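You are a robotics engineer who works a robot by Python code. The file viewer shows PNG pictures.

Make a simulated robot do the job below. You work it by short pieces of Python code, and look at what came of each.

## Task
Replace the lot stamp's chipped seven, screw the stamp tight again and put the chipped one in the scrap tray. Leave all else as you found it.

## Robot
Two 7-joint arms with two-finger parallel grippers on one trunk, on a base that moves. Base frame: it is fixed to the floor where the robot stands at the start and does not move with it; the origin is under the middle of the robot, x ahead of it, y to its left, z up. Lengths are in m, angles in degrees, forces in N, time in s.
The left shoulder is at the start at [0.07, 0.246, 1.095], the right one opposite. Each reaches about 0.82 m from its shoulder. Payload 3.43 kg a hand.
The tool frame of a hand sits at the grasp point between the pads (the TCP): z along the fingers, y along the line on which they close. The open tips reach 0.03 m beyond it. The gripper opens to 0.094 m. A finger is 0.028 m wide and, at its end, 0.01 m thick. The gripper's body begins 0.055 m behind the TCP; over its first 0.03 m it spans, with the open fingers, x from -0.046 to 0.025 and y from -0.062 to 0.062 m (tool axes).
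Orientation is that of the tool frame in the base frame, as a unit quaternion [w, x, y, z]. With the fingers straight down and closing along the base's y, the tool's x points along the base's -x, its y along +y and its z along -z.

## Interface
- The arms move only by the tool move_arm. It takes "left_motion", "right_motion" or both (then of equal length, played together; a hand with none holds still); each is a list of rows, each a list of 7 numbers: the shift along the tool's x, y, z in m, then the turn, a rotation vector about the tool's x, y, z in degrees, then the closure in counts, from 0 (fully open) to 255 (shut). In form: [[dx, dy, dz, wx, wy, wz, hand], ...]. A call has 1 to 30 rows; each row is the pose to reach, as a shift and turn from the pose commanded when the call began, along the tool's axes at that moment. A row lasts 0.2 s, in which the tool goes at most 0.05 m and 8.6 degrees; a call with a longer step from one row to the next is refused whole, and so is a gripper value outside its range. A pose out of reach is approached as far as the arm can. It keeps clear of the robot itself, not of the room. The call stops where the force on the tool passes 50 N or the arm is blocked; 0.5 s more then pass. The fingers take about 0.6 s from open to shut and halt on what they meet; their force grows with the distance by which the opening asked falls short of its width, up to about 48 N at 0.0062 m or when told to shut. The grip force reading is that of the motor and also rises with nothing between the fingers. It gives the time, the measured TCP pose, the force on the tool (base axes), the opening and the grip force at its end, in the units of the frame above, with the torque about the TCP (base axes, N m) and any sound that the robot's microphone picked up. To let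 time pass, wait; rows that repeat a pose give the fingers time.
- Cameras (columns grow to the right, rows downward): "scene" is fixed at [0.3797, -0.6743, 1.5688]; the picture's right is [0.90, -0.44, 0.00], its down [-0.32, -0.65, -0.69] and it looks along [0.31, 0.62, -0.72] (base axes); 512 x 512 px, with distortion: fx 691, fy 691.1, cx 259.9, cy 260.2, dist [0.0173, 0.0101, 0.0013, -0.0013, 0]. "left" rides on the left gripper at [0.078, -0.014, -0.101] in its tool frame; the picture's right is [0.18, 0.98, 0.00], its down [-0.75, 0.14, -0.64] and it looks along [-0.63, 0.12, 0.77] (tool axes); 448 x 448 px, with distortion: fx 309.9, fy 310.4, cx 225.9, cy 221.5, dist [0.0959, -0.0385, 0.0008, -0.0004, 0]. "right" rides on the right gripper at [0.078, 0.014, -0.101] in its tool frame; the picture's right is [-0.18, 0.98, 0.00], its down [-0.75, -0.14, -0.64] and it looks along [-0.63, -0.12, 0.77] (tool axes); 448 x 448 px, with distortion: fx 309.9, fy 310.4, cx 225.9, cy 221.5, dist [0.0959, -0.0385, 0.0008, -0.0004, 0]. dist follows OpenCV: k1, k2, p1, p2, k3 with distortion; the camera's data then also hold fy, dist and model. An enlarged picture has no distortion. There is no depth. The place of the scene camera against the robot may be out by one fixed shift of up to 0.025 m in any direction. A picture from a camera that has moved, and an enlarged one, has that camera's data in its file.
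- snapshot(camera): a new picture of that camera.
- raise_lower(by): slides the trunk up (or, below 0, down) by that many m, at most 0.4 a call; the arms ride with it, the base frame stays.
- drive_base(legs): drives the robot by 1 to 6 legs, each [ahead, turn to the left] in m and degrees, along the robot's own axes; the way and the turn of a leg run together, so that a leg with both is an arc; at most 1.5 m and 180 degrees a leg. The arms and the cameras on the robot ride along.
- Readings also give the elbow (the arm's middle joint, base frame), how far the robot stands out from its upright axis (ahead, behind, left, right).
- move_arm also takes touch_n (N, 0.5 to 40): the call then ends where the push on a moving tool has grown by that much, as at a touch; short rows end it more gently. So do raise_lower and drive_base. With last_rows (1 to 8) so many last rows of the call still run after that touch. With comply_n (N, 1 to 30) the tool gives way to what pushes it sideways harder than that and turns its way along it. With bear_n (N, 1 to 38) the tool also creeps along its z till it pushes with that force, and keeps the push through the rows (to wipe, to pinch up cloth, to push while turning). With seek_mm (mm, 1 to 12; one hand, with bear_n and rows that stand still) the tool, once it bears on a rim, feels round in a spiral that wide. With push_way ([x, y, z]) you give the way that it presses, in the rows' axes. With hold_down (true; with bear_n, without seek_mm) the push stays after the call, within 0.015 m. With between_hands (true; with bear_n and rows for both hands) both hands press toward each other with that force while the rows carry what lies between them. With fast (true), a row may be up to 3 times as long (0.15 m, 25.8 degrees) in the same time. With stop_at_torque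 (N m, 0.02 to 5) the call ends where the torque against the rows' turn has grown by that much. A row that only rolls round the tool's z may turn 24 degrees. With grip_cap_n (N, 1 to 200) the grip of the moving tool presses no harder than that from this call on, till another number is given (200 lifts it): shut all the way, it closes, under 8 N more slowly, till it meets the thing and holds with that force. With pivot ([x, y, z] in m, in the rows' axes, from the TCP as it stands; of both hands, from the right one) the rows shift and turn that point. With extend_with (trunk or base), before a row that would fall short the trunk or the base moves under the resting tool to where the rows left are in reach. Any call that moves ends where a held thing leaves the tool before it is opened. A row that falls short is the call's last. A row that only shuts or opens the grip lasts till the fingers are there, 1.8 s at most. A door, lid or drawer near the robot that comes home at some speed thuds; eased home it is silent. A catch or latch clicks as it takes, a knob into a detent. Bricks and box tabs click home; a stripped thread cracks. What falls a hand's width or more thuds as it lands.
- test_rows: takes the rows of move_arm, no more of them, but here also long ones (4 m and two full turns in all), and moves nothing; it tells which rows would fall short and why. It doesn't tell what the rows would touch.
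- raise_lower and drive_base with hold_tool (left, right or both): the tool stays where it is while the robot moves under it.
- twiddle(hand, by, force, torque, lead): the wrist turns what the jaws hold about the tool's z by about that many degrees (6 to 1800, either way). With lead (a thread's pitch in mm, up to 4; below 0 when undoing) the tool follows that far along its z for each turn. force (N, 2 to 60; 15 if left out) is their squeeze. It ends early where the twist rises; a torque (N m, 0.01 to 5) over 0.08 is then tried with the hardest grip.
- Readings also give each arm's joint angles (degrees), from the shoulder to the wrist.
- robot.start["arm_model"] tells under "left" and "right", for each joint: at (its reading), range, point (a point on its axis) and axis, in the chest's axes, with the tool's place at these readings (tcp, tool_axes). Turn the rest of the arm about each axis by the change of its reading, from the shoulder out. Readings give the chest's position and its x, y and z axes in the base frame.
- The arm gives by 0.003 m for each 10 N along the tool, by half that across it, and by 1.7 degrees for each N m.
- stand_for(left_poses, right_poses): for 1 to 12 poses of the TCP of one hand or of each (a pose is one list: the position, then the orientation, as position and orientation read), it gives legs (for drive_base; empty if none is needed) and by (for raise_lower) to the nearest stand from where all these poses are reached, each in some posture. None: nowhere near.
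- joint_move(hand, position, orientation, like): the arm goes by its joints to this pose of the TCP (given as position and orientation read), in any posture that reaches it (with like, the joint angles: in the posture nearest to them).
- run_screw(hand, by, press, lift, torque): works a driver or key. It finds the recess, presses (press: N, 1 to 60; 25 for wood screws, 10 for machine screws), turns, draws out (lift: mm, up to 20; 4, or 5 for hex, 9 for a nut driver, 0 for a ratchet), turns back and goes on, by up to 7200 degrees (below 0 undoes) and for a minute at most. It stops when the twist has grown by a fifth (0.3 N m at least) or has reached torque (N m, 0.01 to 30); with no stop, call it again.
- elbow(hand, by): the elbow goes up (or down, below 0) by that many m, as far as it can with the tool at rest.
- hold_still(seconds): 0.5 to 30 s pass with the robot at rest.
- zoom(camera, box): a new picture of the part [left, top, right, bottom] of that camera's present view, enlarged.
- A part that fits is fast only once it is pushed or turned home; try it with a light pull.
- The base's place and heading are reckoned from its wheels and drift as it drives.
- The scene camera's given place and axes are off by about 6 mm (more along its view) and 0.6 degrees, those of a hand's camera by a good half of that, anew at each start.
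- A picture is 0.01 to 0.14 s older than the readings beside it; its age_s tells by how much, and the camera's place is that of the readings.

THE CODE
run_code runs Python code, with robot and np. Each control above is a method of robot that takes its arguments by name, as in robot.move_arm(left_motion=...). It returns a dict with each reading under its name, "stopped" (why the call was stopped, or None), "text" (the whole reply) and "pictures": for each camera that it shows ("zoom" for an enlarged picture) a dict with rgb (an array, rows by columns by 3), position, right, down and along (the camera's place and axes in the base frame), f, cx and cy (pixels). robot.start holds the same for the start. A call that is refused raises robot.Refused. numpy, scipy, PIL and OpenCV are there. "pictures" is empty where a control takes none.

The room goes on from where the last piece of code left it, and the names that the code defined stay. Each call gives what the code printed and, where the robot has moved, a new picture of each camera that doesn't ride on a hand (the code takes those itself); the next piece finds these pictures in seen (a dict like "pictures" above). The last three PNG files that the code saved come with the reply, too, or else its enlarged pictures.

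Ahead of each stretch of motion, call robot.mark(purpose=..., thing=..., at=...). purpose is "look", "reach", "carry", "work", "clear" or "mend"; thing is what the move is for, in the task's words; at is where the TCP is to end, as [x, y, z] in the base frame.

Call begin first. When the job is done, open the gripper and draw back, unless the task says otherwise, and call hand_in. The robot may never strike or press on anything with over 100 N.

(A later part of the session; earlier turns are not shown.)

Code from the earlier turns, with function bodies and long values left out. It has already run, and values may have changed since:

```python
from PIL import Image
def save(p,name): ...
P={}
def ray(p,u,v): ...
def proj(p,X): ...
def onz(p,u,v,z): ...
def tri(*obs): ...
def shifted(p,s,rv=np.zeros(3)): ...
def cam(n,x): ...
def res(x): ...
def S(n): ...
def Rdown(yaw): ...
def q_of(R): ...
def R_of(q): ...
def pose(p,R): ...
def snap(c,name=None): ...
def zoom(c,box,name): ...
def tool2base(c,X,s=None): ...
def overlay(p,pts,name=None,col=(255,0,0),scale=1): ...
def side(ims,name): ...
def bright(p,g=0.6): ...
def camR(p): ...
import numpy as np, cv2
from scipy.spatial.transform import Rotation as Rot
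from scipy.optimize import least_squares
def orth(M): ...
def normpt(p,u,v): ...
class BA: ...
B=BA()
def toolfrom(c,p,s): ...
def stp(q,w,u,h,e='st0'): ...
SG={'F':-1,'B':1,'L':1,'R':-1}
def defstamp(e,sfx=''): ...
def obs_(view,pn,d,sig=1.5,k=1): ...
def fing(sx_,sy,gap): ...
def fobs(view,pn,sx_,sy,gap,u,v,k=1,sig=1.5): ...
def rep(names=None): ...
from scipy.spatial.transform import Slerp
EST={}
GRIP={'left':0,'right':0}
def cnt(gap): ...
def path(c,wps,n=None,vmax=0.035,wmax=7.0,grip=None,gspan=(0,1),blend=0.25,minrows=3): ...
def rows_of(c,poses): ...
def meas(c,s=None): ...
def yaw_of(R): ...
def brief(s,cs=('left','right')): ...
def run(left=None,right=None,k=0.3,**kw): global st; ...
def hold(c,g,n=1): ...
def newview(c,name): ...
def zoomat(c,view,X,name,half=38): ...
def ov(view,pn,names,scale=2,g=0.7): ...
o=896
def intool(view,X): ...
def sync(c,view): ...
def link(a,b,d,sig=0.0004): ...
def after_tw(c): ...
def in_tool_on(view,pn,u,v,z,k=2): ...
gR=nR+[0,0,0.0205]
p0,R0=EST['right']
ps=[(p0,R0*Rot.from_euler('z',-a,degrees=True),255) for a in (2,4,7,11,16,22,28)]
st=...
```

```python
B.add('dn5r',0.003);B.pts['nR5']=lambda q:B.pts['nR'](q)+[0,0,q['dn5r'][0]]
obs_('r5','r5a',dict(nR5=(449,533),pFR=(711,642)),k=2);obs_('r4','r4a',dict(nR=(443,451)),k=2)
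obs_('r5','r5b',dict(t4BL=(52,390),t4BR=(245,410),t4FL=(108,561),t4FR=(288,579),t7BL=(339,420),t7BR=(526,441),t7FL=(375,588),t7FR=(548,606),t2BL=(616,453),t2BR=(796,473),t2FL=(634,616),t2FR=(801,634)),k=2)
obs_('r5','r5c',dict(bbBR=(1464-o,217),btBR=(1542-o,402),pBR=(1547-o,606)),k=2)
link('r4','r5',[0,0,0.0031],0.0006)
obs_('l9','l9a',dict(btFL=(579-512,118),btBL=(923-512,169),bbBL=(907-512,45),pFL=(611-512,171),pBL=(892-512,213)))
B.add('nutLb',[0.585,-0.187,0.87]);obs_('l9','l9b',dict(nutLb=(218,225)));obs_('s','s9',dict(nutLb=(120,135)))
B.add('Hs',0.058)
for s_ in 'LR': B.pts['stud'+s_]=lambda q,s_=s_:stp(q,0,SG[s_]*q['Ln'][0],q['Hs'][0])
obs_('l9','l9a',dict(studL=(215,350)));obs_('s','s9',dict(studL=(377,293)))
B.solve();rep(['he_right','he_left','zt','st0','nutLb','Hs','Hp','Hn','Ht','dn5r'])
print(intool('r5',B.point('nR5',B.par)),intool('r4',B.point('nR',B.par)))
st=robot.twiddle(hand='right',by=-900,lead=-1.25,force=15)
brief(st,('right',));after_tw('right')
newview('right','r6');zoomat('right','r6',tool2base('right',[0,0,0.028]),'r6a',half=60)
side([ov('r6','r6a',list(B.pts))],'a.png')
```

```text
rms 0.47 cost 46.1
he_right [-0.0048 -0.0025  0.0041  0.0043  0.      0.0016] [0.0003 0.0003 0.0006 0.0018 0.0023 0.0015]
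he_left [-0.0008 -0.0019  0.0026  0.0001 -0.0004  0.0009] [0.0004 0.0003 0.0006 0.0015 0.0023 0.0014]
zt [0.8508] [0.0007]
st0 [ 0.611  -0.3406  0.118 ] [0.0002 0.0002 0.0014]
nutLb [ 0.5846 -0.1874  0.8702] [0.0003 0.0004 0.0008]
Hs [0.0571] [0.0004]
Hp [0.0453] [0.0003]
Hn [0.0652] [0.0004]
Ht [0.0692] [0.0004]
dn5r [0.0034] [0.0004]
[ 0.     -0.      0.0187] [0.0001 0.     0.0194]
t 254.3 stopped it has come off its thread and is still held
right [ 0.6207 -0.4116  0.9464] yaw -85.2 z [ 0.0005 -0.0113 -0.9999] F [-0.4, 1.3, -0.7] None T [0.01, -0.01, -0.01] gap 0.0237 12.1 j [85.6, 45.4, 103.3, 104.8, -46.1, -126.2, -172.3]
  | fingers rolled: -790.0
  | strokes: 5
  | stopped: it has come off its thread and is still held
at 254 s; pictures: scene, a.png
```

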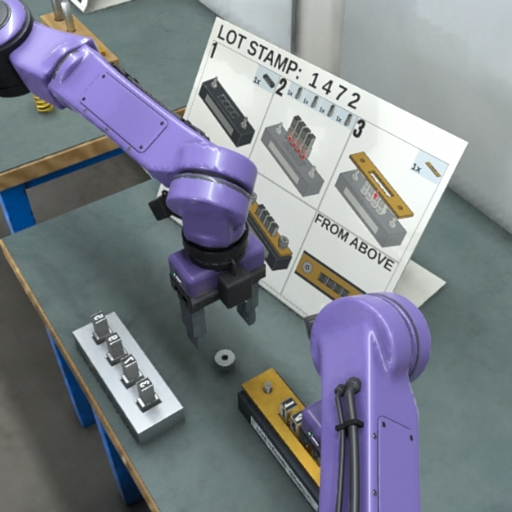

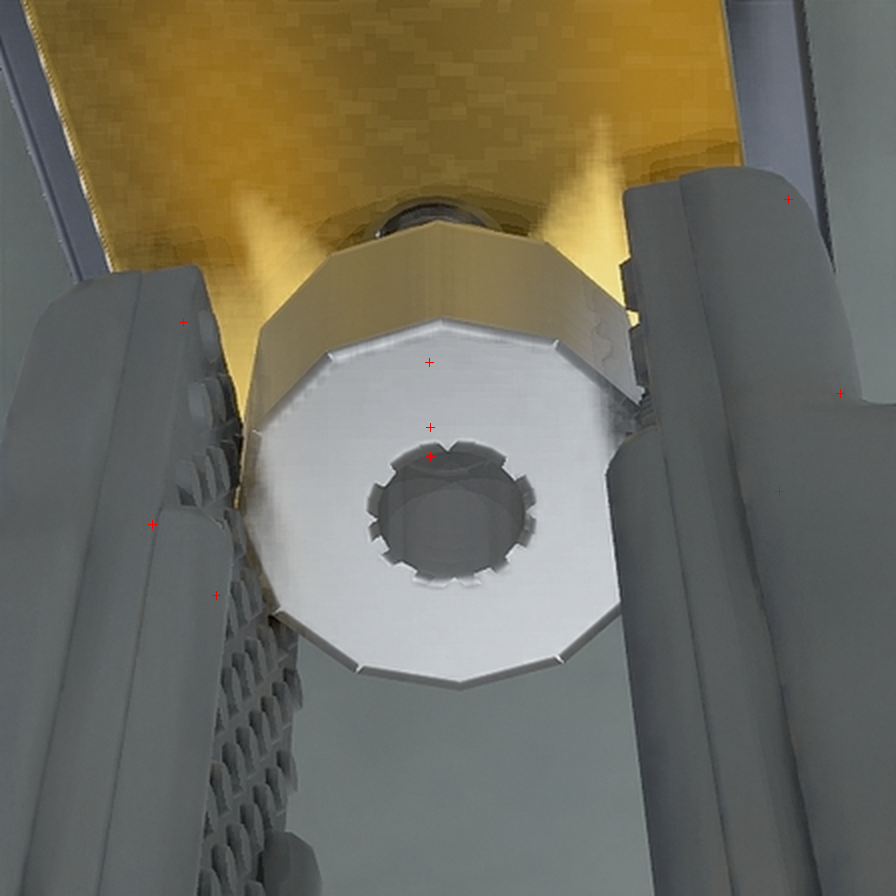

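```python
rep(['pt','ta','tb','Wp','Wb','Lp','r3','r7','r6','r5'])
print('nut in tool',[in_tool_on('r6','r6a',451,515,z) for z in (0.018,0.019,0.020)])
ys=np.degrees(B.par['st0'][2]);zt=B.par['zt'][0]
AL=40;DD=0.011
def tilted(yaw): return Rdown(yaw)*Rot.from_euler('y',AL,degrees=True)
def type_grasp(top,yaw,d=DD):
    R=tilted(yaw);h=Rdown(yaw).apply([1,0,0]);a=np.radians(AL)
    corner=np.array(top)-[0,0,d]-h*d*(1/np.tan(a)-np.tan(a))/2
    return corner-R.apply([-0.0138,0,0.030]),R
def tcen(d): return np.mean([B.point('t'+d+k,B.par) for k in('FL','FR','BL','BR')],0)
t7=tcen('7');r7=B.par['r7'];yr=np.degrees(np.arctan2(-(B.par['r5']-B.par['r3'])[0],(B.par['r5']-B.par['r3'])[1]));print(t7,r7,yr)
def test(c,wps,**k):
    keep=EST[c];ps=[]
    for w in wps: ps.append((w[0],w[1],0))
    print(robot.test_rows(**{c+'_motion':rows_of(c,ps)})['text'])
tray=np.array([0.72,-0.657,0.90])
up=lambda pr,h:(pr[0]+[0,0,h],pr[1])
for name,y1,y2 in (('A',ys+90,yr+270),('B',ys+270,yr+90)):
    print(name)
    a=type_grasp(t7,y1);b=type_grasp(r7,y2)
    mid=(np.array([0.62,-0.50,0.95]),Rdown(200 if name=='A' else 250))
    test('right',[mid,up(a,.04),a,up(a,.06),type_grasp(tray,180 if name=='A' else 200)])
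    test('right',[mid,type_grasp(tray,190),up(b,.04),b,up(b,.06)])
    test('right',[mid,up(b,.06),(np.array([0.54,-0.26,1.0]),tilted(187)),up(a,.06),a])
```

```text
pt [0.0199] [0.0001]
ta [0.0066] [0.]
tb [0.0073] [0.]
Wp [0.0217] [0.0001]
Wb [0.0278] [0.0001]
Lp [0.0946] [0.0002]
r3 [ 0.4764 -0.2095  0.9143] [0.0007 0.0007 0.0012]
r7 [ 0.4702 -0.1701  0.9143] [0.0007 0.0008 0.0013]
r6 [ 0.4647 -0.1304  0.9145] [0.0008 0.0009 0.0014]
r5 [ 0.4589 -0.0906  0.9148] [0.0009 0.001  0.0016]
nut in tool [array([0.0012, 0.0002, 0.018 ]), array([0.0005, 0.0001, 0.019 ]), array([-0.0001,  0.    ,  0.02  ])]
[ 0.6122 -0.3506  0.92  ] [ 0.4702 -0.1701  0.9143] 8.36217618594342
A
right hand would fall short: row 2, 3, 4, 5 (row 2: the arm would meet the other arm; short by 0.039 m and 26.0 degrees; another posture of the arm reaches the last pose; with extend_with the robot looks for a place from which the rows are in reach)
every row is in reach
right hand would fall short: row 4, 5 (row 4: the arm would meet the other arm; short by 0.043 m and 38.0 degrees; the last pose is in reach with the trunk moved by -0.15 m; with extend_with the robot looks for a place from which the rows are in reach)
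B
right hand would fall short: row 2, 3, 4, 5 (row 2: joint 3, 7 at its end (1 is at the shoulder); short by 0.032 m and 11.0 degrees; another posture of the arm reaches the last pose; with extend_with the robot looks for a place from which the rows are in reach)
right hand would fall short: row 3 (row 3: the arm would meet the robot's body; short by 0.015 m and 3.0 degrees; another posture of the arm reaches the last pose; with extend_with the robot looks for a place from which the rows are in reach)
right hand would fall short: row 2, 4, 5 (row 2: the arm would meet the robot's body; short by 0.028 m and 12.0 degrees; another posture of the arm reaches the last pose; with extend_with the robot looks for a place from which the rows are in reach)
at 254 s; pictures: scene
```

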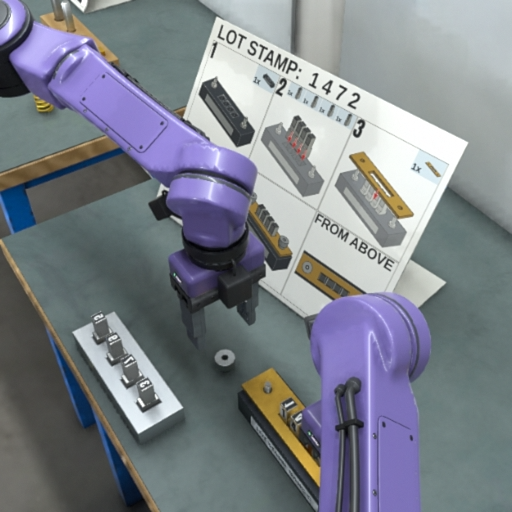

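```python
park=(np.array([0.50,0.06,1.00]),Rdown(ys+270))
def test2(rw,lw):
    lw=lw+[lw[-1]]*(len(rw)-len(lw))
    print(robot.test_rows(right_motion=rows_of('right',[(p,R,0) for p,R in rw]),left_motion=rows_of('left',[(p,R,0) for p,R in lw]))['text'])
a=type_grasp(t7,ys+90);b=type_grasp(r7,yr+270)
mid=(np.array([0.62,-0.51,0.95]),Rdown(200))
test2([mid,(mid[0],Rdown(130)),up(a,.04),a,up(a,.06),type_grasp(tray,180),up(type_grasp(tray,200),.08),up(b,.04),b,up(b,.06),(np.array([0.54,-0.26,1.0]),tilted(187)),up(a,.06),a],[park])
am=robot.start['arm_model']
def fk(c,q,s=None):
    m=am[c];s=s or st;T=np.eye(4);pts=[]
    for i in range(7):
        ax=np.array(m['axis'][i]);ax/=np.linalg.norm(ax);p=np.array(m['point'][i]);R=Rot.from_rotvec(ax*np.radians(q[i]-m['at'][i])).as_matrix()
        pts.append((T@np.r_[p,1])[:3]);A=np.eye(4);A[:3,:3]=R;A[:3,3]=p-R@p;T=T@A
    C=orth(np.array(s['chest axes']).T);c0=np.array(s['chest position'])
    C=Rot.from_euler('z',s['robot x, y, heading'][2],degrees=True).as_matrix()
    return c0+C@(T@np.r_[m['tcp'],1])[:3],Rot.from_matrix(C@T[:3,:3]@orth(np.array(m['tool_axes']).T)),[c0+C@p for p in pts]
print(fk('right',st['right_joint angles'])[0],st['right_position'])
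def ik(c,p,R,q0):
    rg=np.array(am[c]['range']);q0=np.clip(q0,rg[:,0]+.1,rg[:,1]-.1)
    def f(q):
        pp,RR,_=fk(c,q);return np.r_[(pp-p)*1000,(RR*R.inv()).as_rotvec(degrees=True)*3,(q-q0)*0.01,0.3*((q-rg.mean(1))/(rg[:,1]-rg[:,0])*2)**3]
    r=least_squares(f,q0,bounds=(rg[:,0],rg[:,1]));return r.x,np.linalg.norm(r.fun[:6])
q=np.array(st['right_joint angles'])
for nm,w in [('mid',mid),('mid2',(mid[0],Rdown(130))),('a',a),('tray',type_grasp(tray,180)),('b',b),('m',(np.array([0.54,-0.26,1.0]),tilted(187))),('a',a)]:
    q,e=ik('right',*w,q);print(nm,q.round(),round(e,2),fk('right',q)[2][3])
```

```text
every row is in reach
[ 0.6203 -0.4119  0.9459] [0.6207, -0.4116, 0.9464]
mid [  95.   60.   93.  106.  -45. -119. -115.] 0.0 [ 0.3635 -0.7232  1.1005]
mid2 [ 105.   60.   81.  106.  -45. -112.  -49.] 0.0 [ 0.3606 -0.7225  1.1237]
a [ 123.    5.   55.   92.  -32. -120.   14.] 0.0 [ 0.4535 -0.4872  1.2286]
tray [ 121.   79.   53.  106.  -93.  -54. -132.] 0.01 [ 0.2718 -0.7637  1.1099]
b [  73.   35.  104.  125.  -70.  -73. -172.] 0.02 [ 0.4435 -0.6281  1.0178]
m [ 111.   30.   86.  133.  -79. -104.  -51.] 0.01 [ 0.4459 -0.6079  1.1784]
a [ 126.    3.   51.   92.  -31. -116.   11.] 0.01 [ 0.4468 -0.4772  1.2397]
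at 254 s; pictures: scene
```

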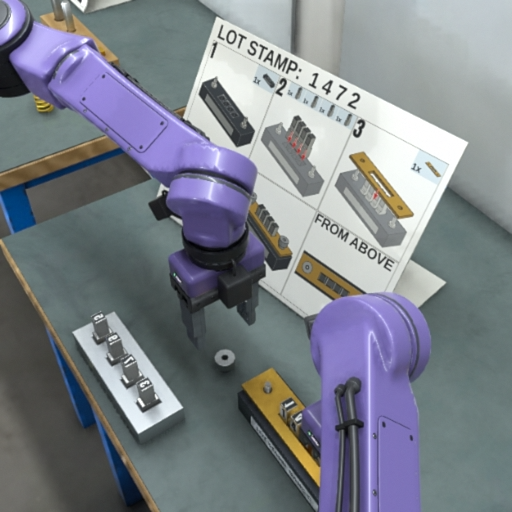

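```python
def chain(c,*parts):
    keep=EST[c];kg=GRIP[c];out=[]
    for wps,kw in parts:
        seg=path(c,wps,**kw);out+=seg;EST[c]=seg[-1][:2];GRIP[c]=seg[-1][2]
    EST[c]=keep;GRIP[c]=kg;return out
pR,RR=EST['right'];spotR=np.array([0.605,-0.52]);yR=yaw_of(RR)%360
plate_c=stp(B.par,B.par['pl0'][0],B.par['pl0'][1],B.par['Hp'][0]);print(plate_c)
robot.mark(purpose='carry',thing='right thumb nut to the bench',at=[0.605,-0.52,0.889])
rp=chain('right',([(np.r_[pR[:2],0.966],Rdown(yR-2))],dict(n=3)),([(np.r_[0.61,-0.485,0.962],Rdown(yR-32)),(np.r_[spotR,0.94],Rdown(yR-50)),(np.r_[spotR,0.8955],Rdown(yR-60))],dict(n=11)))
RP=Rdown(ys+270)
lp=hold('left',GRIP['left'],2)+path('left',[(np.array([0.597,-0.25,0.968]),RP),(np.r_[plate_c[:2],0.962],RP),(np.r_[plate_c[:2],0.936],RP)],n=12)
t_=robot.test_rows(left_motion=rows_of('left',lp),right_motion=rows_of('right',rp))['text'];print(t_)
if t_.startswith('every'):
    run(left=lp,right=rp)
    pR,RR=EST['right']
    run(right=[(pR-[0,0,d],RR,255) for d in (0.003,0.004,0.005,0.006,0.007,0.008,0.009,0.010,0.011)],touch_n=2.5)
    setR=EST['right']
    newview('left','l10');save(P['l10'],'l10.png')
```

```text
[ 0.611  -0.3406  0.8961]
every row is in reach
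left meas-plan [-2.3149  1.7035  0.2   ] mm [-0.0096  0.1617  0.2094]
right meas-plan [ 0.3 -0.5 -1.3] mm [0.0408 0.2529 0.6027]
t 257.6 stopped None
left [ 0.6087 -0.3389  0.9362] yaw -83.0 z [-0.0028 -0.0002 -1.    ] F [0.5, -0.2, 0.6] None T [0.0, 0.03, 0.0] gap 0.0582 0.0 j [105.0, -0.3, 79.3, 75.0, 76.3, 100.9, 139.5]
right [ 0.6053 -0.5205  0.8942] yaw -144.6 z [-0.0044  0.0007 -1.    ] F [0.3, 0.0, -0.2] None T [0.01, -0.02, 0.01] gap 0.0232 45.4 j [85.9, 64.7, 94.7, 110.4, -54.7, -112.0, -134.2]
  | left joints allow a turn about the tool's z of: [310.0, -30.0]
  | right joints allow a turn about the tool's z of: [360.0, -40.0]
right meas-plan [ 0.71 -0.75  5.59] mm [-0.081   0.1427 -0.0495]
t 259.1 stopped stopped in row 5 (right hand): the force on the tool changed by as much as was asked; the commanded pose now lies on the row's line, as far along as the tool got
right [ 0.6058 -0.5209  0.8897] yaw -145.1 z [-0.0038 -0.0012 -1.    ] F [-0.1, 0.2, 0.5] None T [-0.01, 0.03, 0.02] gap 0.0232 45.9 j [85.6, 64.6, 94.5, 110.3, -55.3, -111.4, -134.0]
  | right joints allow a turn about the tool's z of: [360.0, -40.0]
  | stopped in row 5 (right hand): the force on the tool changed by as much as was asked; the commanded pose now lies on the row's line, as far along as the tool got
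at 259 s; pictures: scene, l10.png
```

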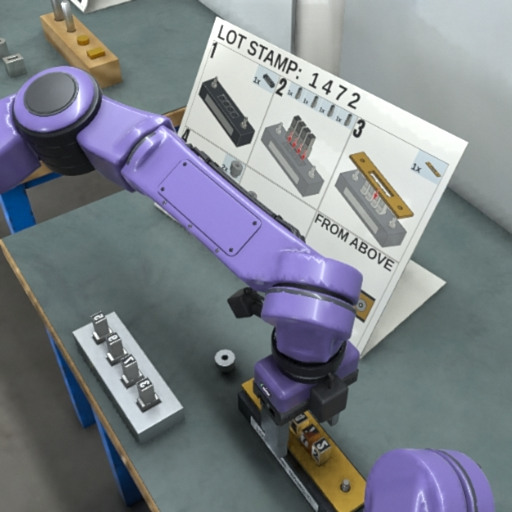

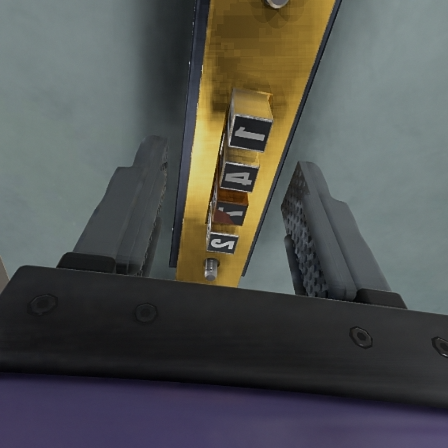

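```python
zoom('left',[190,85,310,205],'l10a');zoom('left',[160,185,265,290],'l10b')
NM=[k for k in B.pts if not k.startswith('n')]
side([ov('l10','l10a',NM),ov('l10','l10b',NM)],'a.png')
zoom('scene',[300,427,385,512],'s10');side([ov('s','s10',NM,scale=1)],'b.png')
```

```text
at 259 s; pictures: a.png, b.png
```

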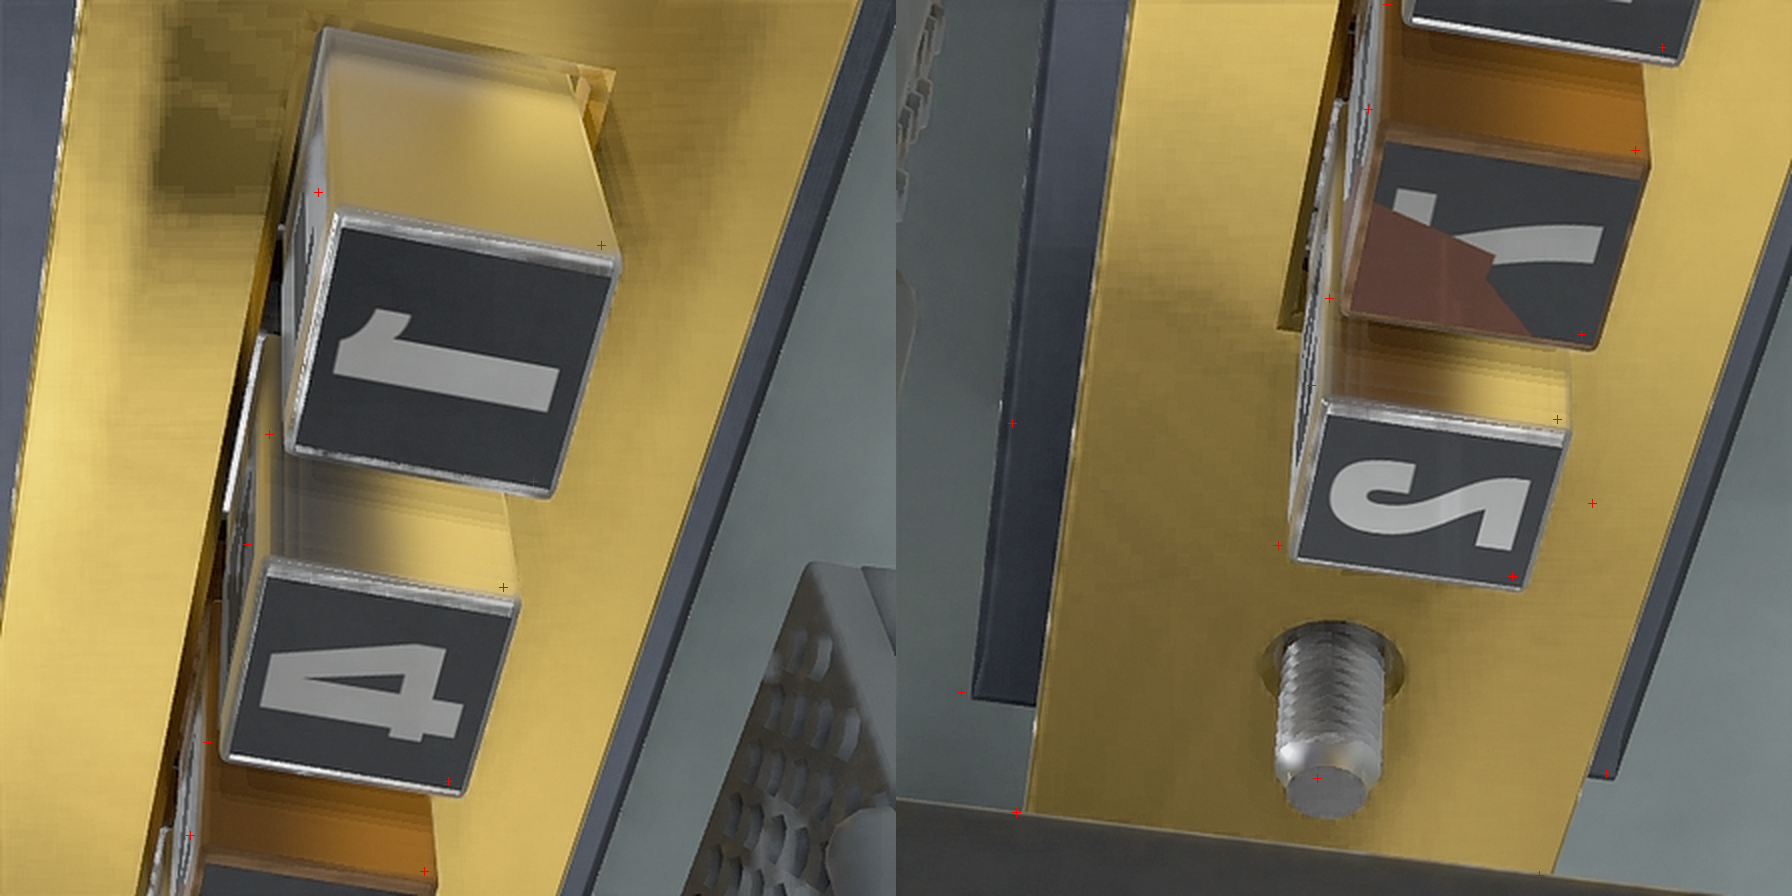

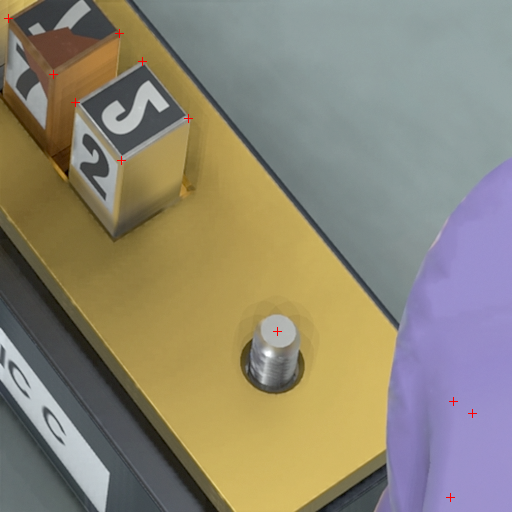

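```python
obs_('l10','l10a',dict(t1FL=(337,211),t1BL=(622,263),t1FR=(286,452),t1BR=(551,499),t4FL=(266,563),t4BL=(521,604),t4FR=(222,759),t4BR=(463,798)),k=2)
obs_('l10','l10b',dict(t2FL=(1324-o,402),t2BL=(1571-o,434),t2FR=(1291-o,560),t2BR=(1525-o,591),btFR=(973-o,700),btBR=(1616-o,779),studR=(1326-o,791)),k=2)
obs_('s','s10',dict(studR=(278,331)))
B.solve();rep(['he_left','v_l10','zt','st0','pl0','Hp','Hb'])
plate_c=stp(B.par,B.par['pl0'][0],B.par['pl0'][1],B.par['Hp'][0]);print(intool('l10',plate_c));sync('left','l10');ys=np.degrees(B.par['st0'][2]);print(yaw_of(EST['left'][1]),ys-90)
RP=Rdown(ys+270);gP=plate_c+[0,0,0.0215]
robot.mark(purpose='reach',thing='clamp plate of the stamp',at=list(gP))
lp=path('left',[(gP+[0,0,0.012],RP),(gP,RP)],n=4)+[(gP,RP,255)]*5
pR,RR=EST['right']
rp=[(pR,RR,cnt(0.03)),(pR,RR,cnt(0.042))];GRIP['right']=cnt(0.042)
rp+=path('right',[(pR+[0,0,0.025],RR),(pR+[0,-0.005,0.06],Rdown(yaw_of(RR)-20))],n=7,grip=cnt(0.04))
run(left=lp,right=rp,grip_cap_n=30)
newview('left','l11');save(P['l11'],'l11.png');newview('right','r7v');save(P['r7v'],'r7v.png')
```

```text
rms 0.47 cost 50.8
he_left [-0.0006 -0.002   0.0027 -0.0003 -0.0021  0.0007] [0.0003 0.0002 0.0006 0.0014 0.002  0.0013]
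v_l10 [-0.0009  0.0003 -0.0006 -0.0005 -0.      0.0005] [0.0002 0.0003 0.0004 0.0014 0.0014 0.0012]
zt [0.851] [0.0007]
st0 [ 0.6111 -0.3407  0.118 ] [0.0002 0.0002 0.0013]
pl0 [ 0.      0.     -0.0004] [0.0001 0.0001 0.0008]
Hp [0.0452] [0.0003]
Hb [0.0334] [0.0003]
[-0.0013  0.0027  0.0394]
-83.10868260875031 -83.23803508035898
left meas-plan [0.2759 1.0327 0.3488] mm [0.0665 0.2474 0.2088]
right meas-plan [ 0.4  1.  -0.2] mm [ 0.2422 -0.0839  0.1475]
t 261.5 stopped None
left [ 0.6114 -0.3396  0.9181] yaw -83.0 z [-0.0043  0.0012 -1.    ] F [-0.2, 1.2, 0.6] None T [-0.03, 0.04, 0.0] gap 0.0437 28.5 j [103.0, -0.8, 78.4, 74.2, 75.7, 99.3, 139.9]
right [ 0.6062 -0.5249  0.9495] yaw -164.9 z [ 0.0015  0.0042 -1.    ] F [0.4, 0.0, -0.1] None T [0.02, -0.02, 0.0] gap 0.04 0.1 j [96.8, 64.8, 91.2, 109.6, -45.0, -118.0, -111.2]
  | left joints allow a turn about the tool's z of: [310.0, -30.0]
  | right joints allow a turn about the tool's z of: [360.0, -90.0]
at 262 s; pictures: scene, l11.png, r7v.png
```

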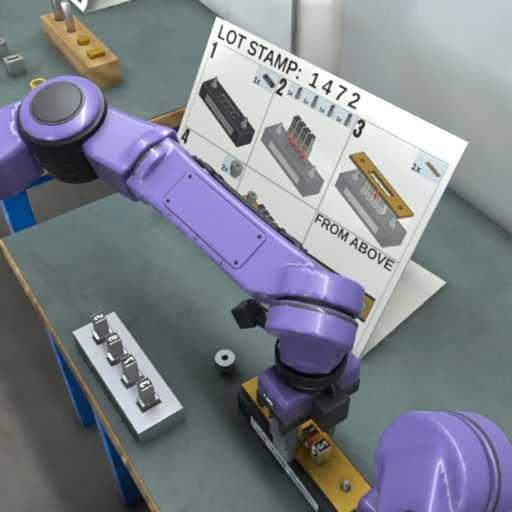

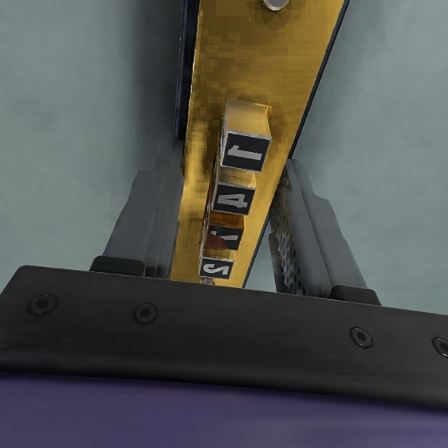

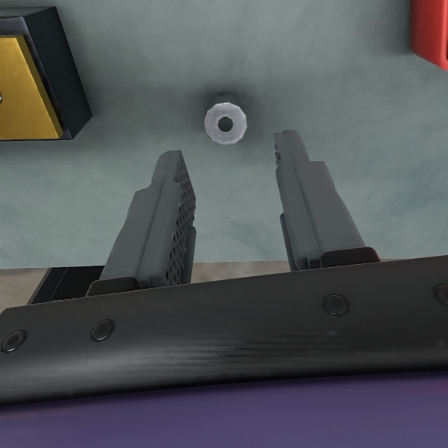

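```python
zoom('left',[200,0,320,120],'l11a');zoom('left',[165,170,285,290],'l11b');zoom('right',[185,85,265,165],'r7a')
gripP=EST['left'];st_gripP=st
robot.mark(purpose='carry',thing='clamp plate, lifted off and held aside',at=[0.50,0.06,1.0])
pL,RL=EST['left']
run(left=[(pL+[0,0,d],RL,255) for d in (0.002,0.006,0.011,0.016,0.021,0.026,0.031,0.036)],touch_n=12,k=0)
newview('left','l12');save(P['l12'],'l12.png');zoom('left',[200,0,320,120],'l12a');zoom('left',[165,170,285,290],'l12b');zoom('scene',[225,352,385,512],'s12')
side([Image.fromarray(P[n]['rgb']) for n in('l11a','l11b','l12a','l12b')],'a.png');save(P['s12'],'s12.png')
```

```text
left meas-plan [-0.2069 -0.4771 -1.2558] mm [0.0466 0.1732 0.1462]
t 263.8 stopped None
left [ 0.611  -0.3408  0.9526] yaw -83.0 z [-0.0043  0.0012 -1.    ] F [0.1, -0.1, -3.0] None T [-0.01, 0.0, 0.0] gap 0.0437 29.0 j [106.7, -0.8, 79.9, 73.4, 77.1, 103.0, 137.6]
  | left joints allow a turn about the tool's z of: [310.0, -30.0]
at 264 s; pictures: scene, l12.png, a.png, s12.png
```

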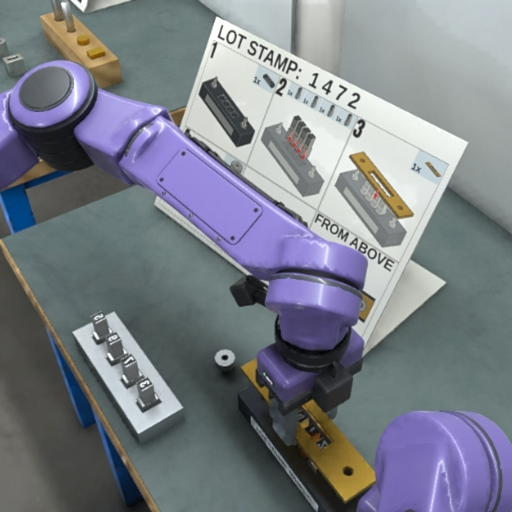

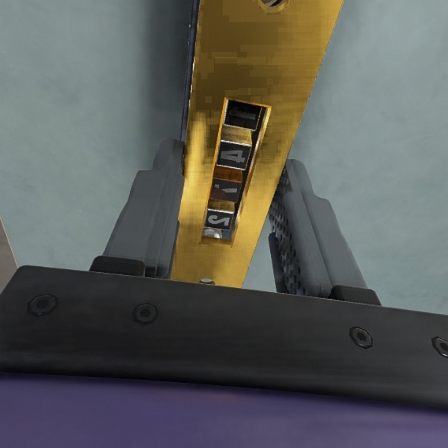

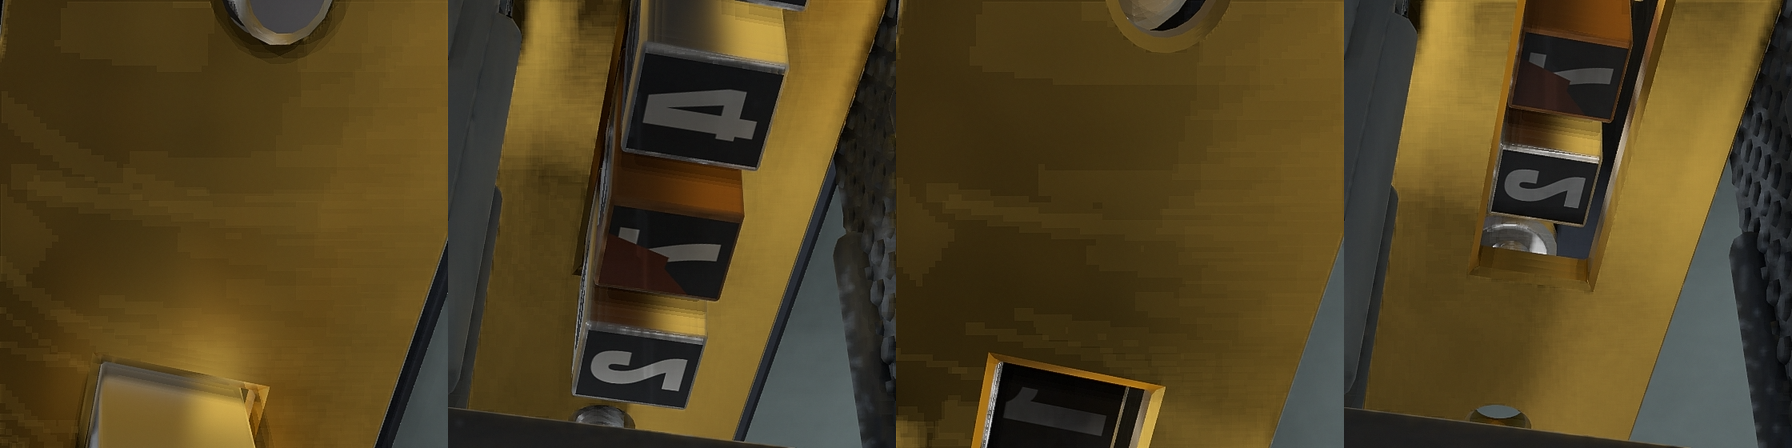

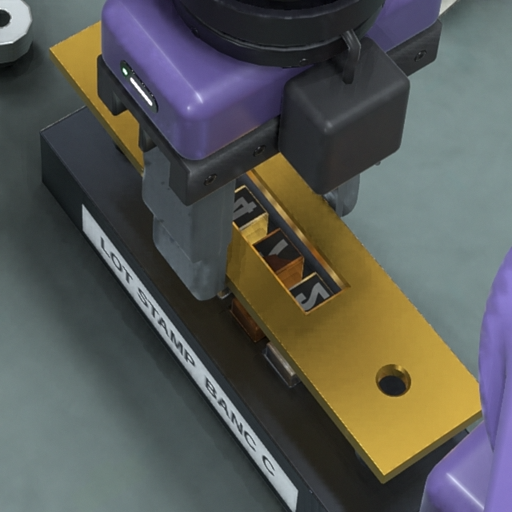

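```python
B.add('nutRb',[0.606,-0.521,0.87])
liftP=EST['left'];RL=liftP[1]
lp=path('left',[(np.array([0.605,-0.32,0.978]),RL),(np.array([0.55,-0.14,0.995]),RL),(np.array([0.50,0.06,1.0]),RL)],n=15)
t7=tcen('7');a=type_grasp(t7,ys+90)
pR,RR=EST['right'];sl=Slerp([0,1],Rot.concatenate([RR,a[1]]))
rp=path('right',[(np.array([0.608,-0.49,0.975]),sl(0.4)),(a[0]+[0.003,-0.03,0.038],sl(0.82)),up(a,0.022)],n=18,grip=cnt(0.028))
robot.mark(purpose='reach',thing='chipped seven',at=list(a[0]))
N=18;lp+= [lp[-1]]*(N-len(lp))
t_=robot.test_rows(left_motion=rows_of('left',lp),right_motion=rows_of('right',rp))['text'];print(t_)
if t_.startswith('every'):
    run(left=lp,right=rp)
    newview('right','r8');save(P['r8'],'r8.png');zoomat('right','r8',t7,'r8a',half=70)
    side([ov('r8','r8a',NM)],'a.png')
```

```text
every row is in reach
left meas-plan [ 1.2  0.1 -0.7] mm [0.0466 0.1732 0.1462]
right meas-plan [-2.913   1.4265  1.4211] mm [ 0.0897 -0.2423  0.1434]
t 267.9 stopped None
left [0.5012 0.0601 0.9993] yaw -83.0 z [-0.0043  0.0012 -1.    ] F [0.3, 0.2, -2.6] None T [0.01, -0.02, -0.01] gap 0.0437 28.7 j [131.9, 82.5, 67.2, 131.1, 62.2, 125.8, 102.5]
right [ 0.6081 -0.3386  0.9644] yaw 96.9 z [ 0.0805 -0.6369 -0.7667] F [-0.5, 0.0, -0.1] None T [0.02, 0.0, 0.01] gap 0.0285 0.1 j [123.7, 6.7, 57.9, 92.9, -28.8, -125.9, 17.5]
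  | left joints allow a turn about the tool's z of: [270.0, -70.0]
  | right joints allow a turn about the tool's z of: [120.0, -220.0]
at 268 s; pictures: scene, r8.png, a.png
```

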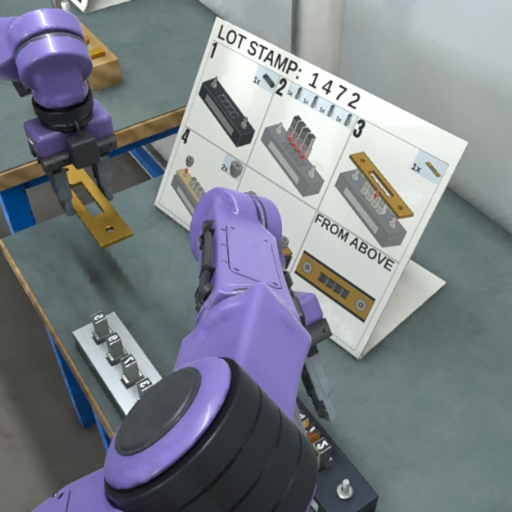

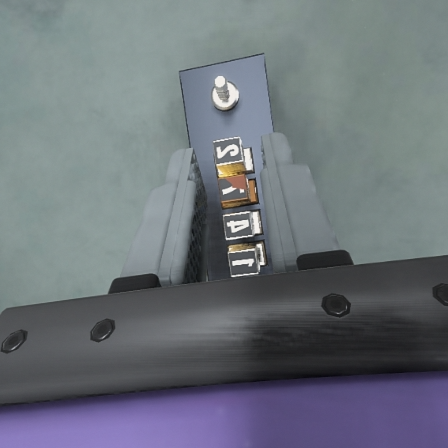

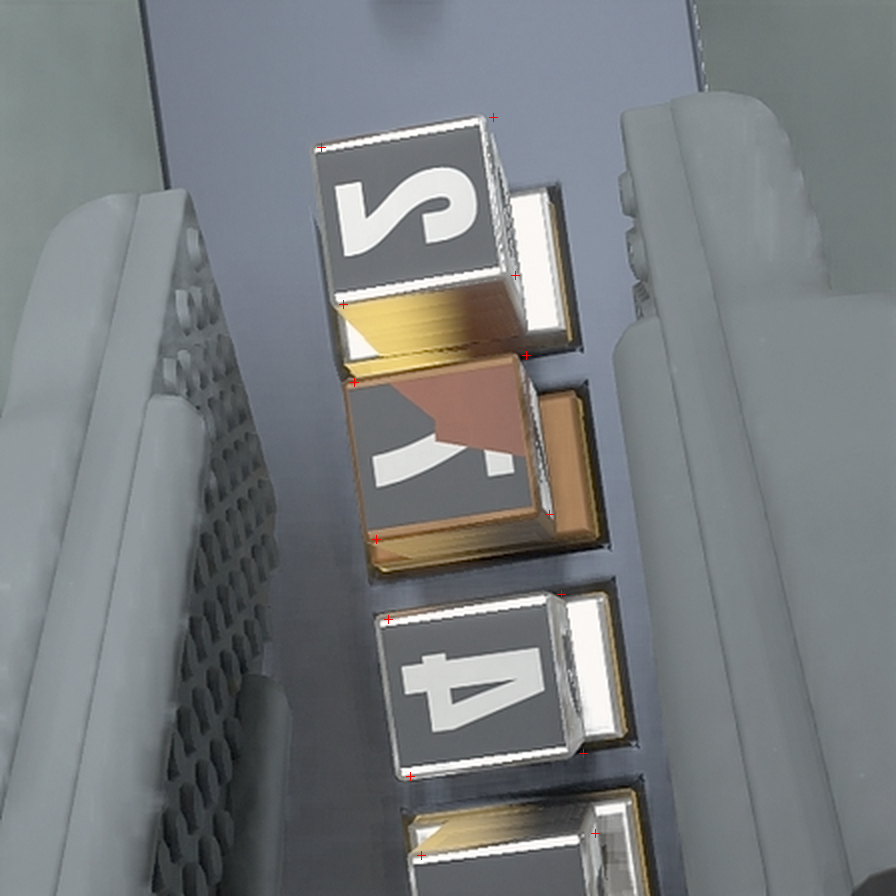

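```python
obs_('r8','r8a',dict(t2BR=(313,146),t2FR=(486,115),t2BL=(335,305),t2FL=(509,275),t7BR=(344,380),t7FR=(519,353),t7BL=(367,540),t7FL=(542,514),t4BR=(376,617),t4FR=(554,593),t4BL=(399,780),t4FL=(576,754),t1BR=(408,853),t1FR=(586,834)),k=2)
B.add('pa',.008);B.add('pb',.012)
for i,d in enumerate('1472'):
    for f in 'FB':
        for s_ in 'LR': B.pts['k'+d+f+s_]=lambda q,f=f,s_=s_,i=i:stp(q,SG[f]*q['pb'][0],(1.5-i)*q['pt'][0]+SG[s_]*q['pa'][0],q['Hb'][0])
obs_('r8','r8a',dict(k7FR=(589,382),k7FL=(611,548),k7BL=(371,585),k2FR=(562,182),k2FL=(583,351),k4FR=(615,578),k4FL=(638,746),k1FR=(642,775),k1BR=(402,809)),k=2)
fobs('r8','r8a',1,-1,.0285,188,189,k=2);fobs('r8','r8a',1,1,.0285,621,110,k=2)
obs_('r7v','r7a',dict(nutRb=(224,226))) if False else None
zoom('right',[170,40,280,150],'r8b')
B.solve();rep(['he_right','v_r8','zt','st0','pa','pb','to7','Ht','Hb','pt'])
NM=[k for k in B.pts if not k.startswith(('n','p'))]
side([ov('r8','r8b',NM),overlay(bright(B.pic('r7v',P['r7a'])),[B.par['nutRb']],scale=2)],'a.png')
```

```text
<string>:57: RuntimeWarning: invalid value encountered in sqrt
rms 0.47 cost 57.3
he_right [-0.0048 -0.0026  0.004   0.0043  0.0002  0.0014] [0.0003 0.0003 0.0006 0.0017 0.0019 0.0013]
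v_r8 [-0.0006  0.     -0.0004 -0.0003  0.0002  0.0007] [0.0002 0.0003 0.0005 0.0014 0.0014 0.0014]
zt [0.8511] [0.0007]
st0 [ 0.6112 -0.3407  0.1178] [0.0002 0.0002 0.0013]
pa [0.0085] [0.0001]
pb [0.0122] [0.0001]
to7 [-0.     -0.0001] [0.0001 0.0001]
Ht [0.0692] [0.0004]
Hb [0.0334] [0.0003]
pt [0.0199] [0.0001]
at 268 s; pictures: a.png
```

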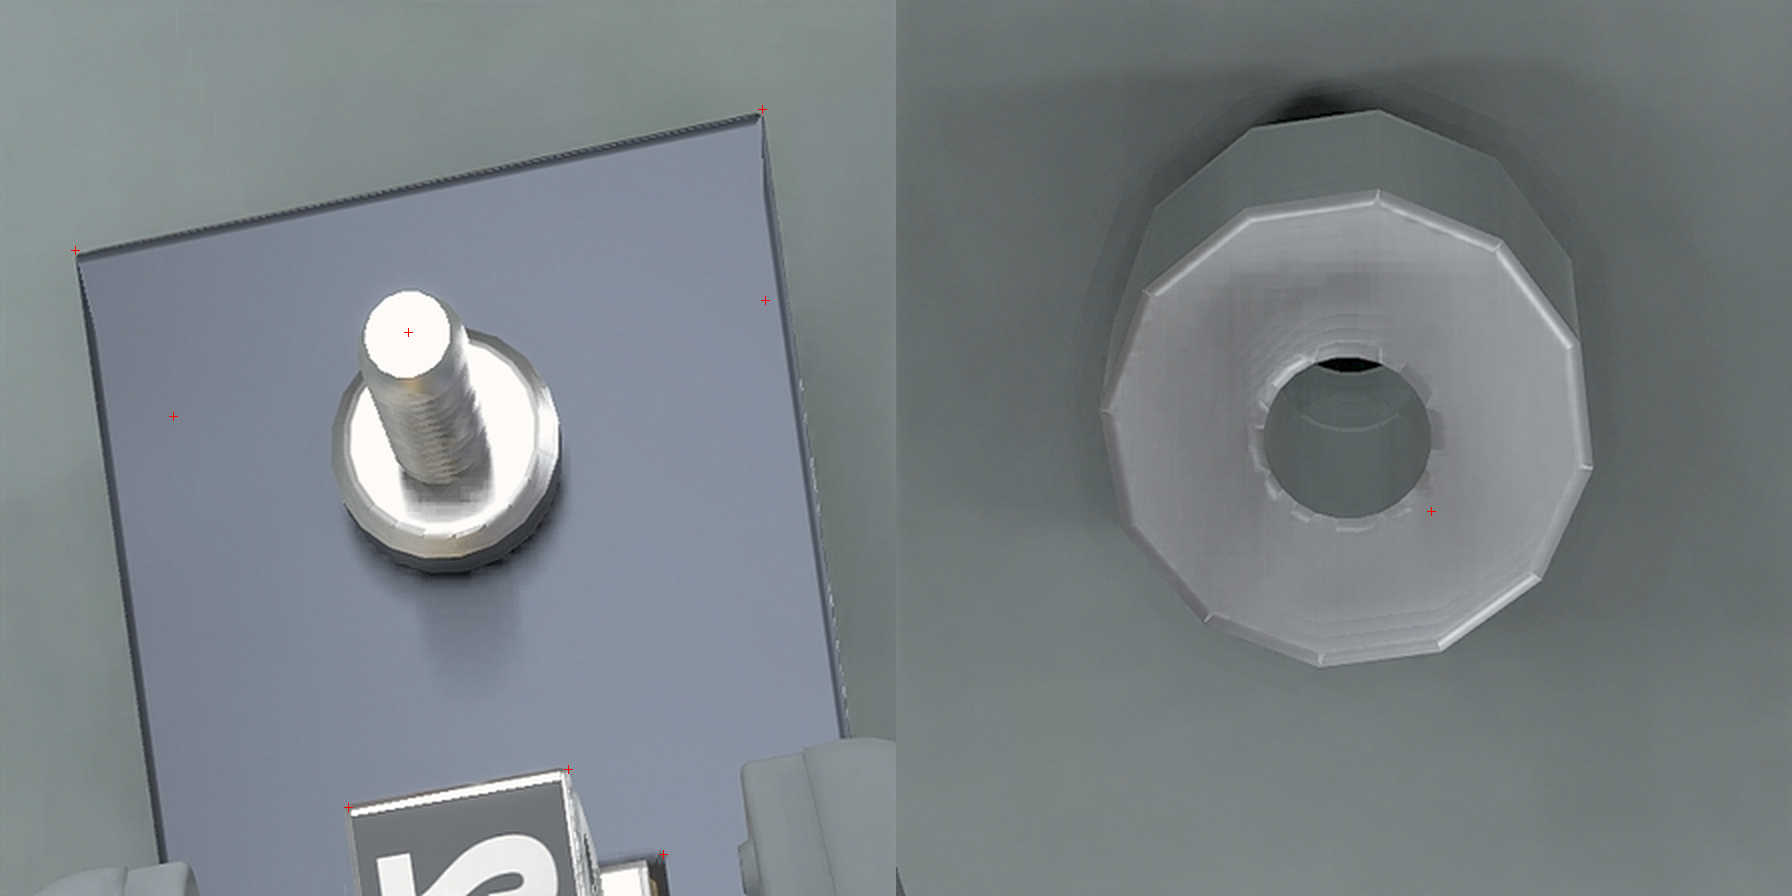

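```python
obs_('r8','r8b',dict(btBR=(76,255),btFR=(762,113),studR=(406,334)),k=2)
obs_('r7v','r7a',dict(nutRb=(451,438)),k=2);B.extra.append(lambda q:(q['nutRb'][2]-q['nutLb'][2])/0.0003)
B.solve();rep(['nutRb'])
sync('right','r8');t7=tcen('7');ys=np.degrees(B.par['st0'][2]);a=type_grasp(t7,ys+90)
print(a[0],EST['right'][0],(a[1]*EST['right'][1].inv()).as_rotvec(degrees=True))
rp=path('right',[up(a,0.014),a],n=5)+[(a[0],a[1],255)]*4
run(right=rp,grip_cap_n=25,k=0)
newview('right','r9');zoomat('right','r9',t7,'r9a',half=70);zoom('scene',[265,390,350,475],'s13')
side([ov('r9','r9a',NM),ov('s','s13',[],scale=2).resize((896,896))],'a.png')
```

```text
rms 0.47 cost 58.1
nutRb [ 0.6055 -0.5218  0.8704] [0.0007 0.0006 0.0008]
[ 0.6111 -0.3401  0.9411] [ 0.6082 -0.3386  0.9634] [-0.0122  0.1415 -0.0786]
right meas-plan [ 0.0384 -0.146  -1.2062] mm [-0.0916 -0.2253  0.2273]
t 270.8 stopped None
right [ 0.6111 -0.3402  0.9399] yaw 97.0 z [ 0.0812 -0.6392 -0.7647] F [-0.3, -0.9, 0.1] [-1.03, -0.65, 0.28] T [-0.07, -0.01, -0.03] gap 0.0143 22.8 j [121.0, 6.1, 56.9, 92.2, -32.0, -123.7, 16.9]
  | right joints allow a turn about the tool's z of: [120.0, -220.0]
Traceback (most recent call last):
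  File "code46", line 10, in <module>
    side([ov('r9','r9a',NM),ov('s','s13',[],scale=2).resize((896,896))],'a.png')
                            ~~^^^^^^^^^^^^^^^^^^^^^^
  File "code20", line 5, in ov
    return overlay(bright(B.pic(view,P[pn]),g),[B.point(k,B.par) for k in names],scale=scale)
  File "code15", line 8, in overlay
    for u,v in proj(p,np.array(pts)):
               ~~~~^^^^^^^^^^^^^^^^^
  File "code3", line 16, in proj
    X=np.atleast_2d(X)-p['position']
      ~~~~~~~~~~~~~~~~^~~~~~~~~~~~~~
ValueError: operands could not be broadcast together with shapes (1,0) (3,)
at 271 s; pictures: scene, 148_zoom.png, 149_zoom.png
```

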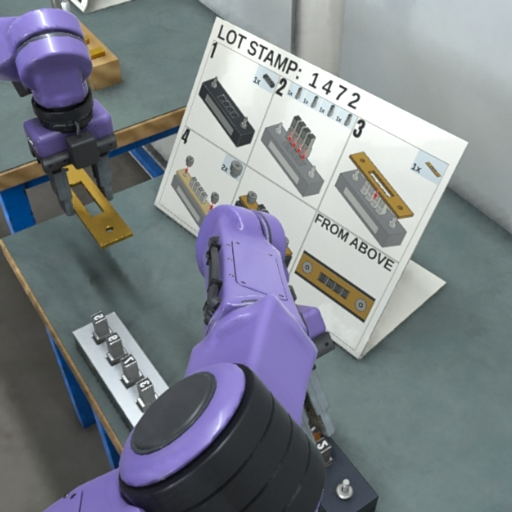

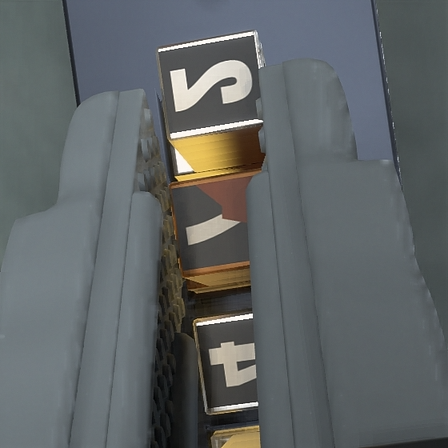

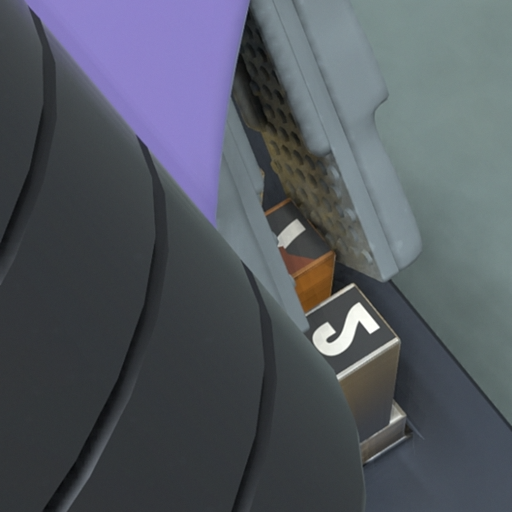

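```python
grip7=EST['right'];st_grip7=st
robot.mark(purpose='carry',thing='chipped seven to the scrap tray',at=[0.715,-0.657,0.945])
pR,RR=EST['right']
run(right=[(pR+[0,0,d],RR,255) for d in (0.002,0.006,0.011,0.016,0.021,0.026,0.031,0.036)],touch_n=10,k=0)
newview('right','r10');zoomat('right','r10',t7+[0,0,0.036],'r10a',half=70);zoom('scene',[265,380,350,465],'s14')
big=lambda n:Image.fromarray(bright(P[n],0.8)['rgb']).resize((896,896),Image.LANCZOS)
side([ov('r9','r9a',NM),ov('r10','r10a',NM)],'a.png');side([big('s14')],'b.png')
```

```text
right meas-plan [ 1.5384  0.054  -1.1062] mm [ 0.1612 -0.1618  0.124 ]
t 272.9 stopped None
right [ 0.6126 -0.34    0.976 ] yaw 96.9 z [ 0.0792 -0.636  -0.7676] F [0.4, -0.6, -0.7] None T [0.05, 0.0, 0.0] gap 0.0143 23.2 j [125.4, 6.8, 57.9, 92.1, -27.1, -126.9, 16.4]
  | right joints allow a turn about the tool's z of: [120.0, -220.0]
at 273 s; pictures: scene, a.png, b.png
```

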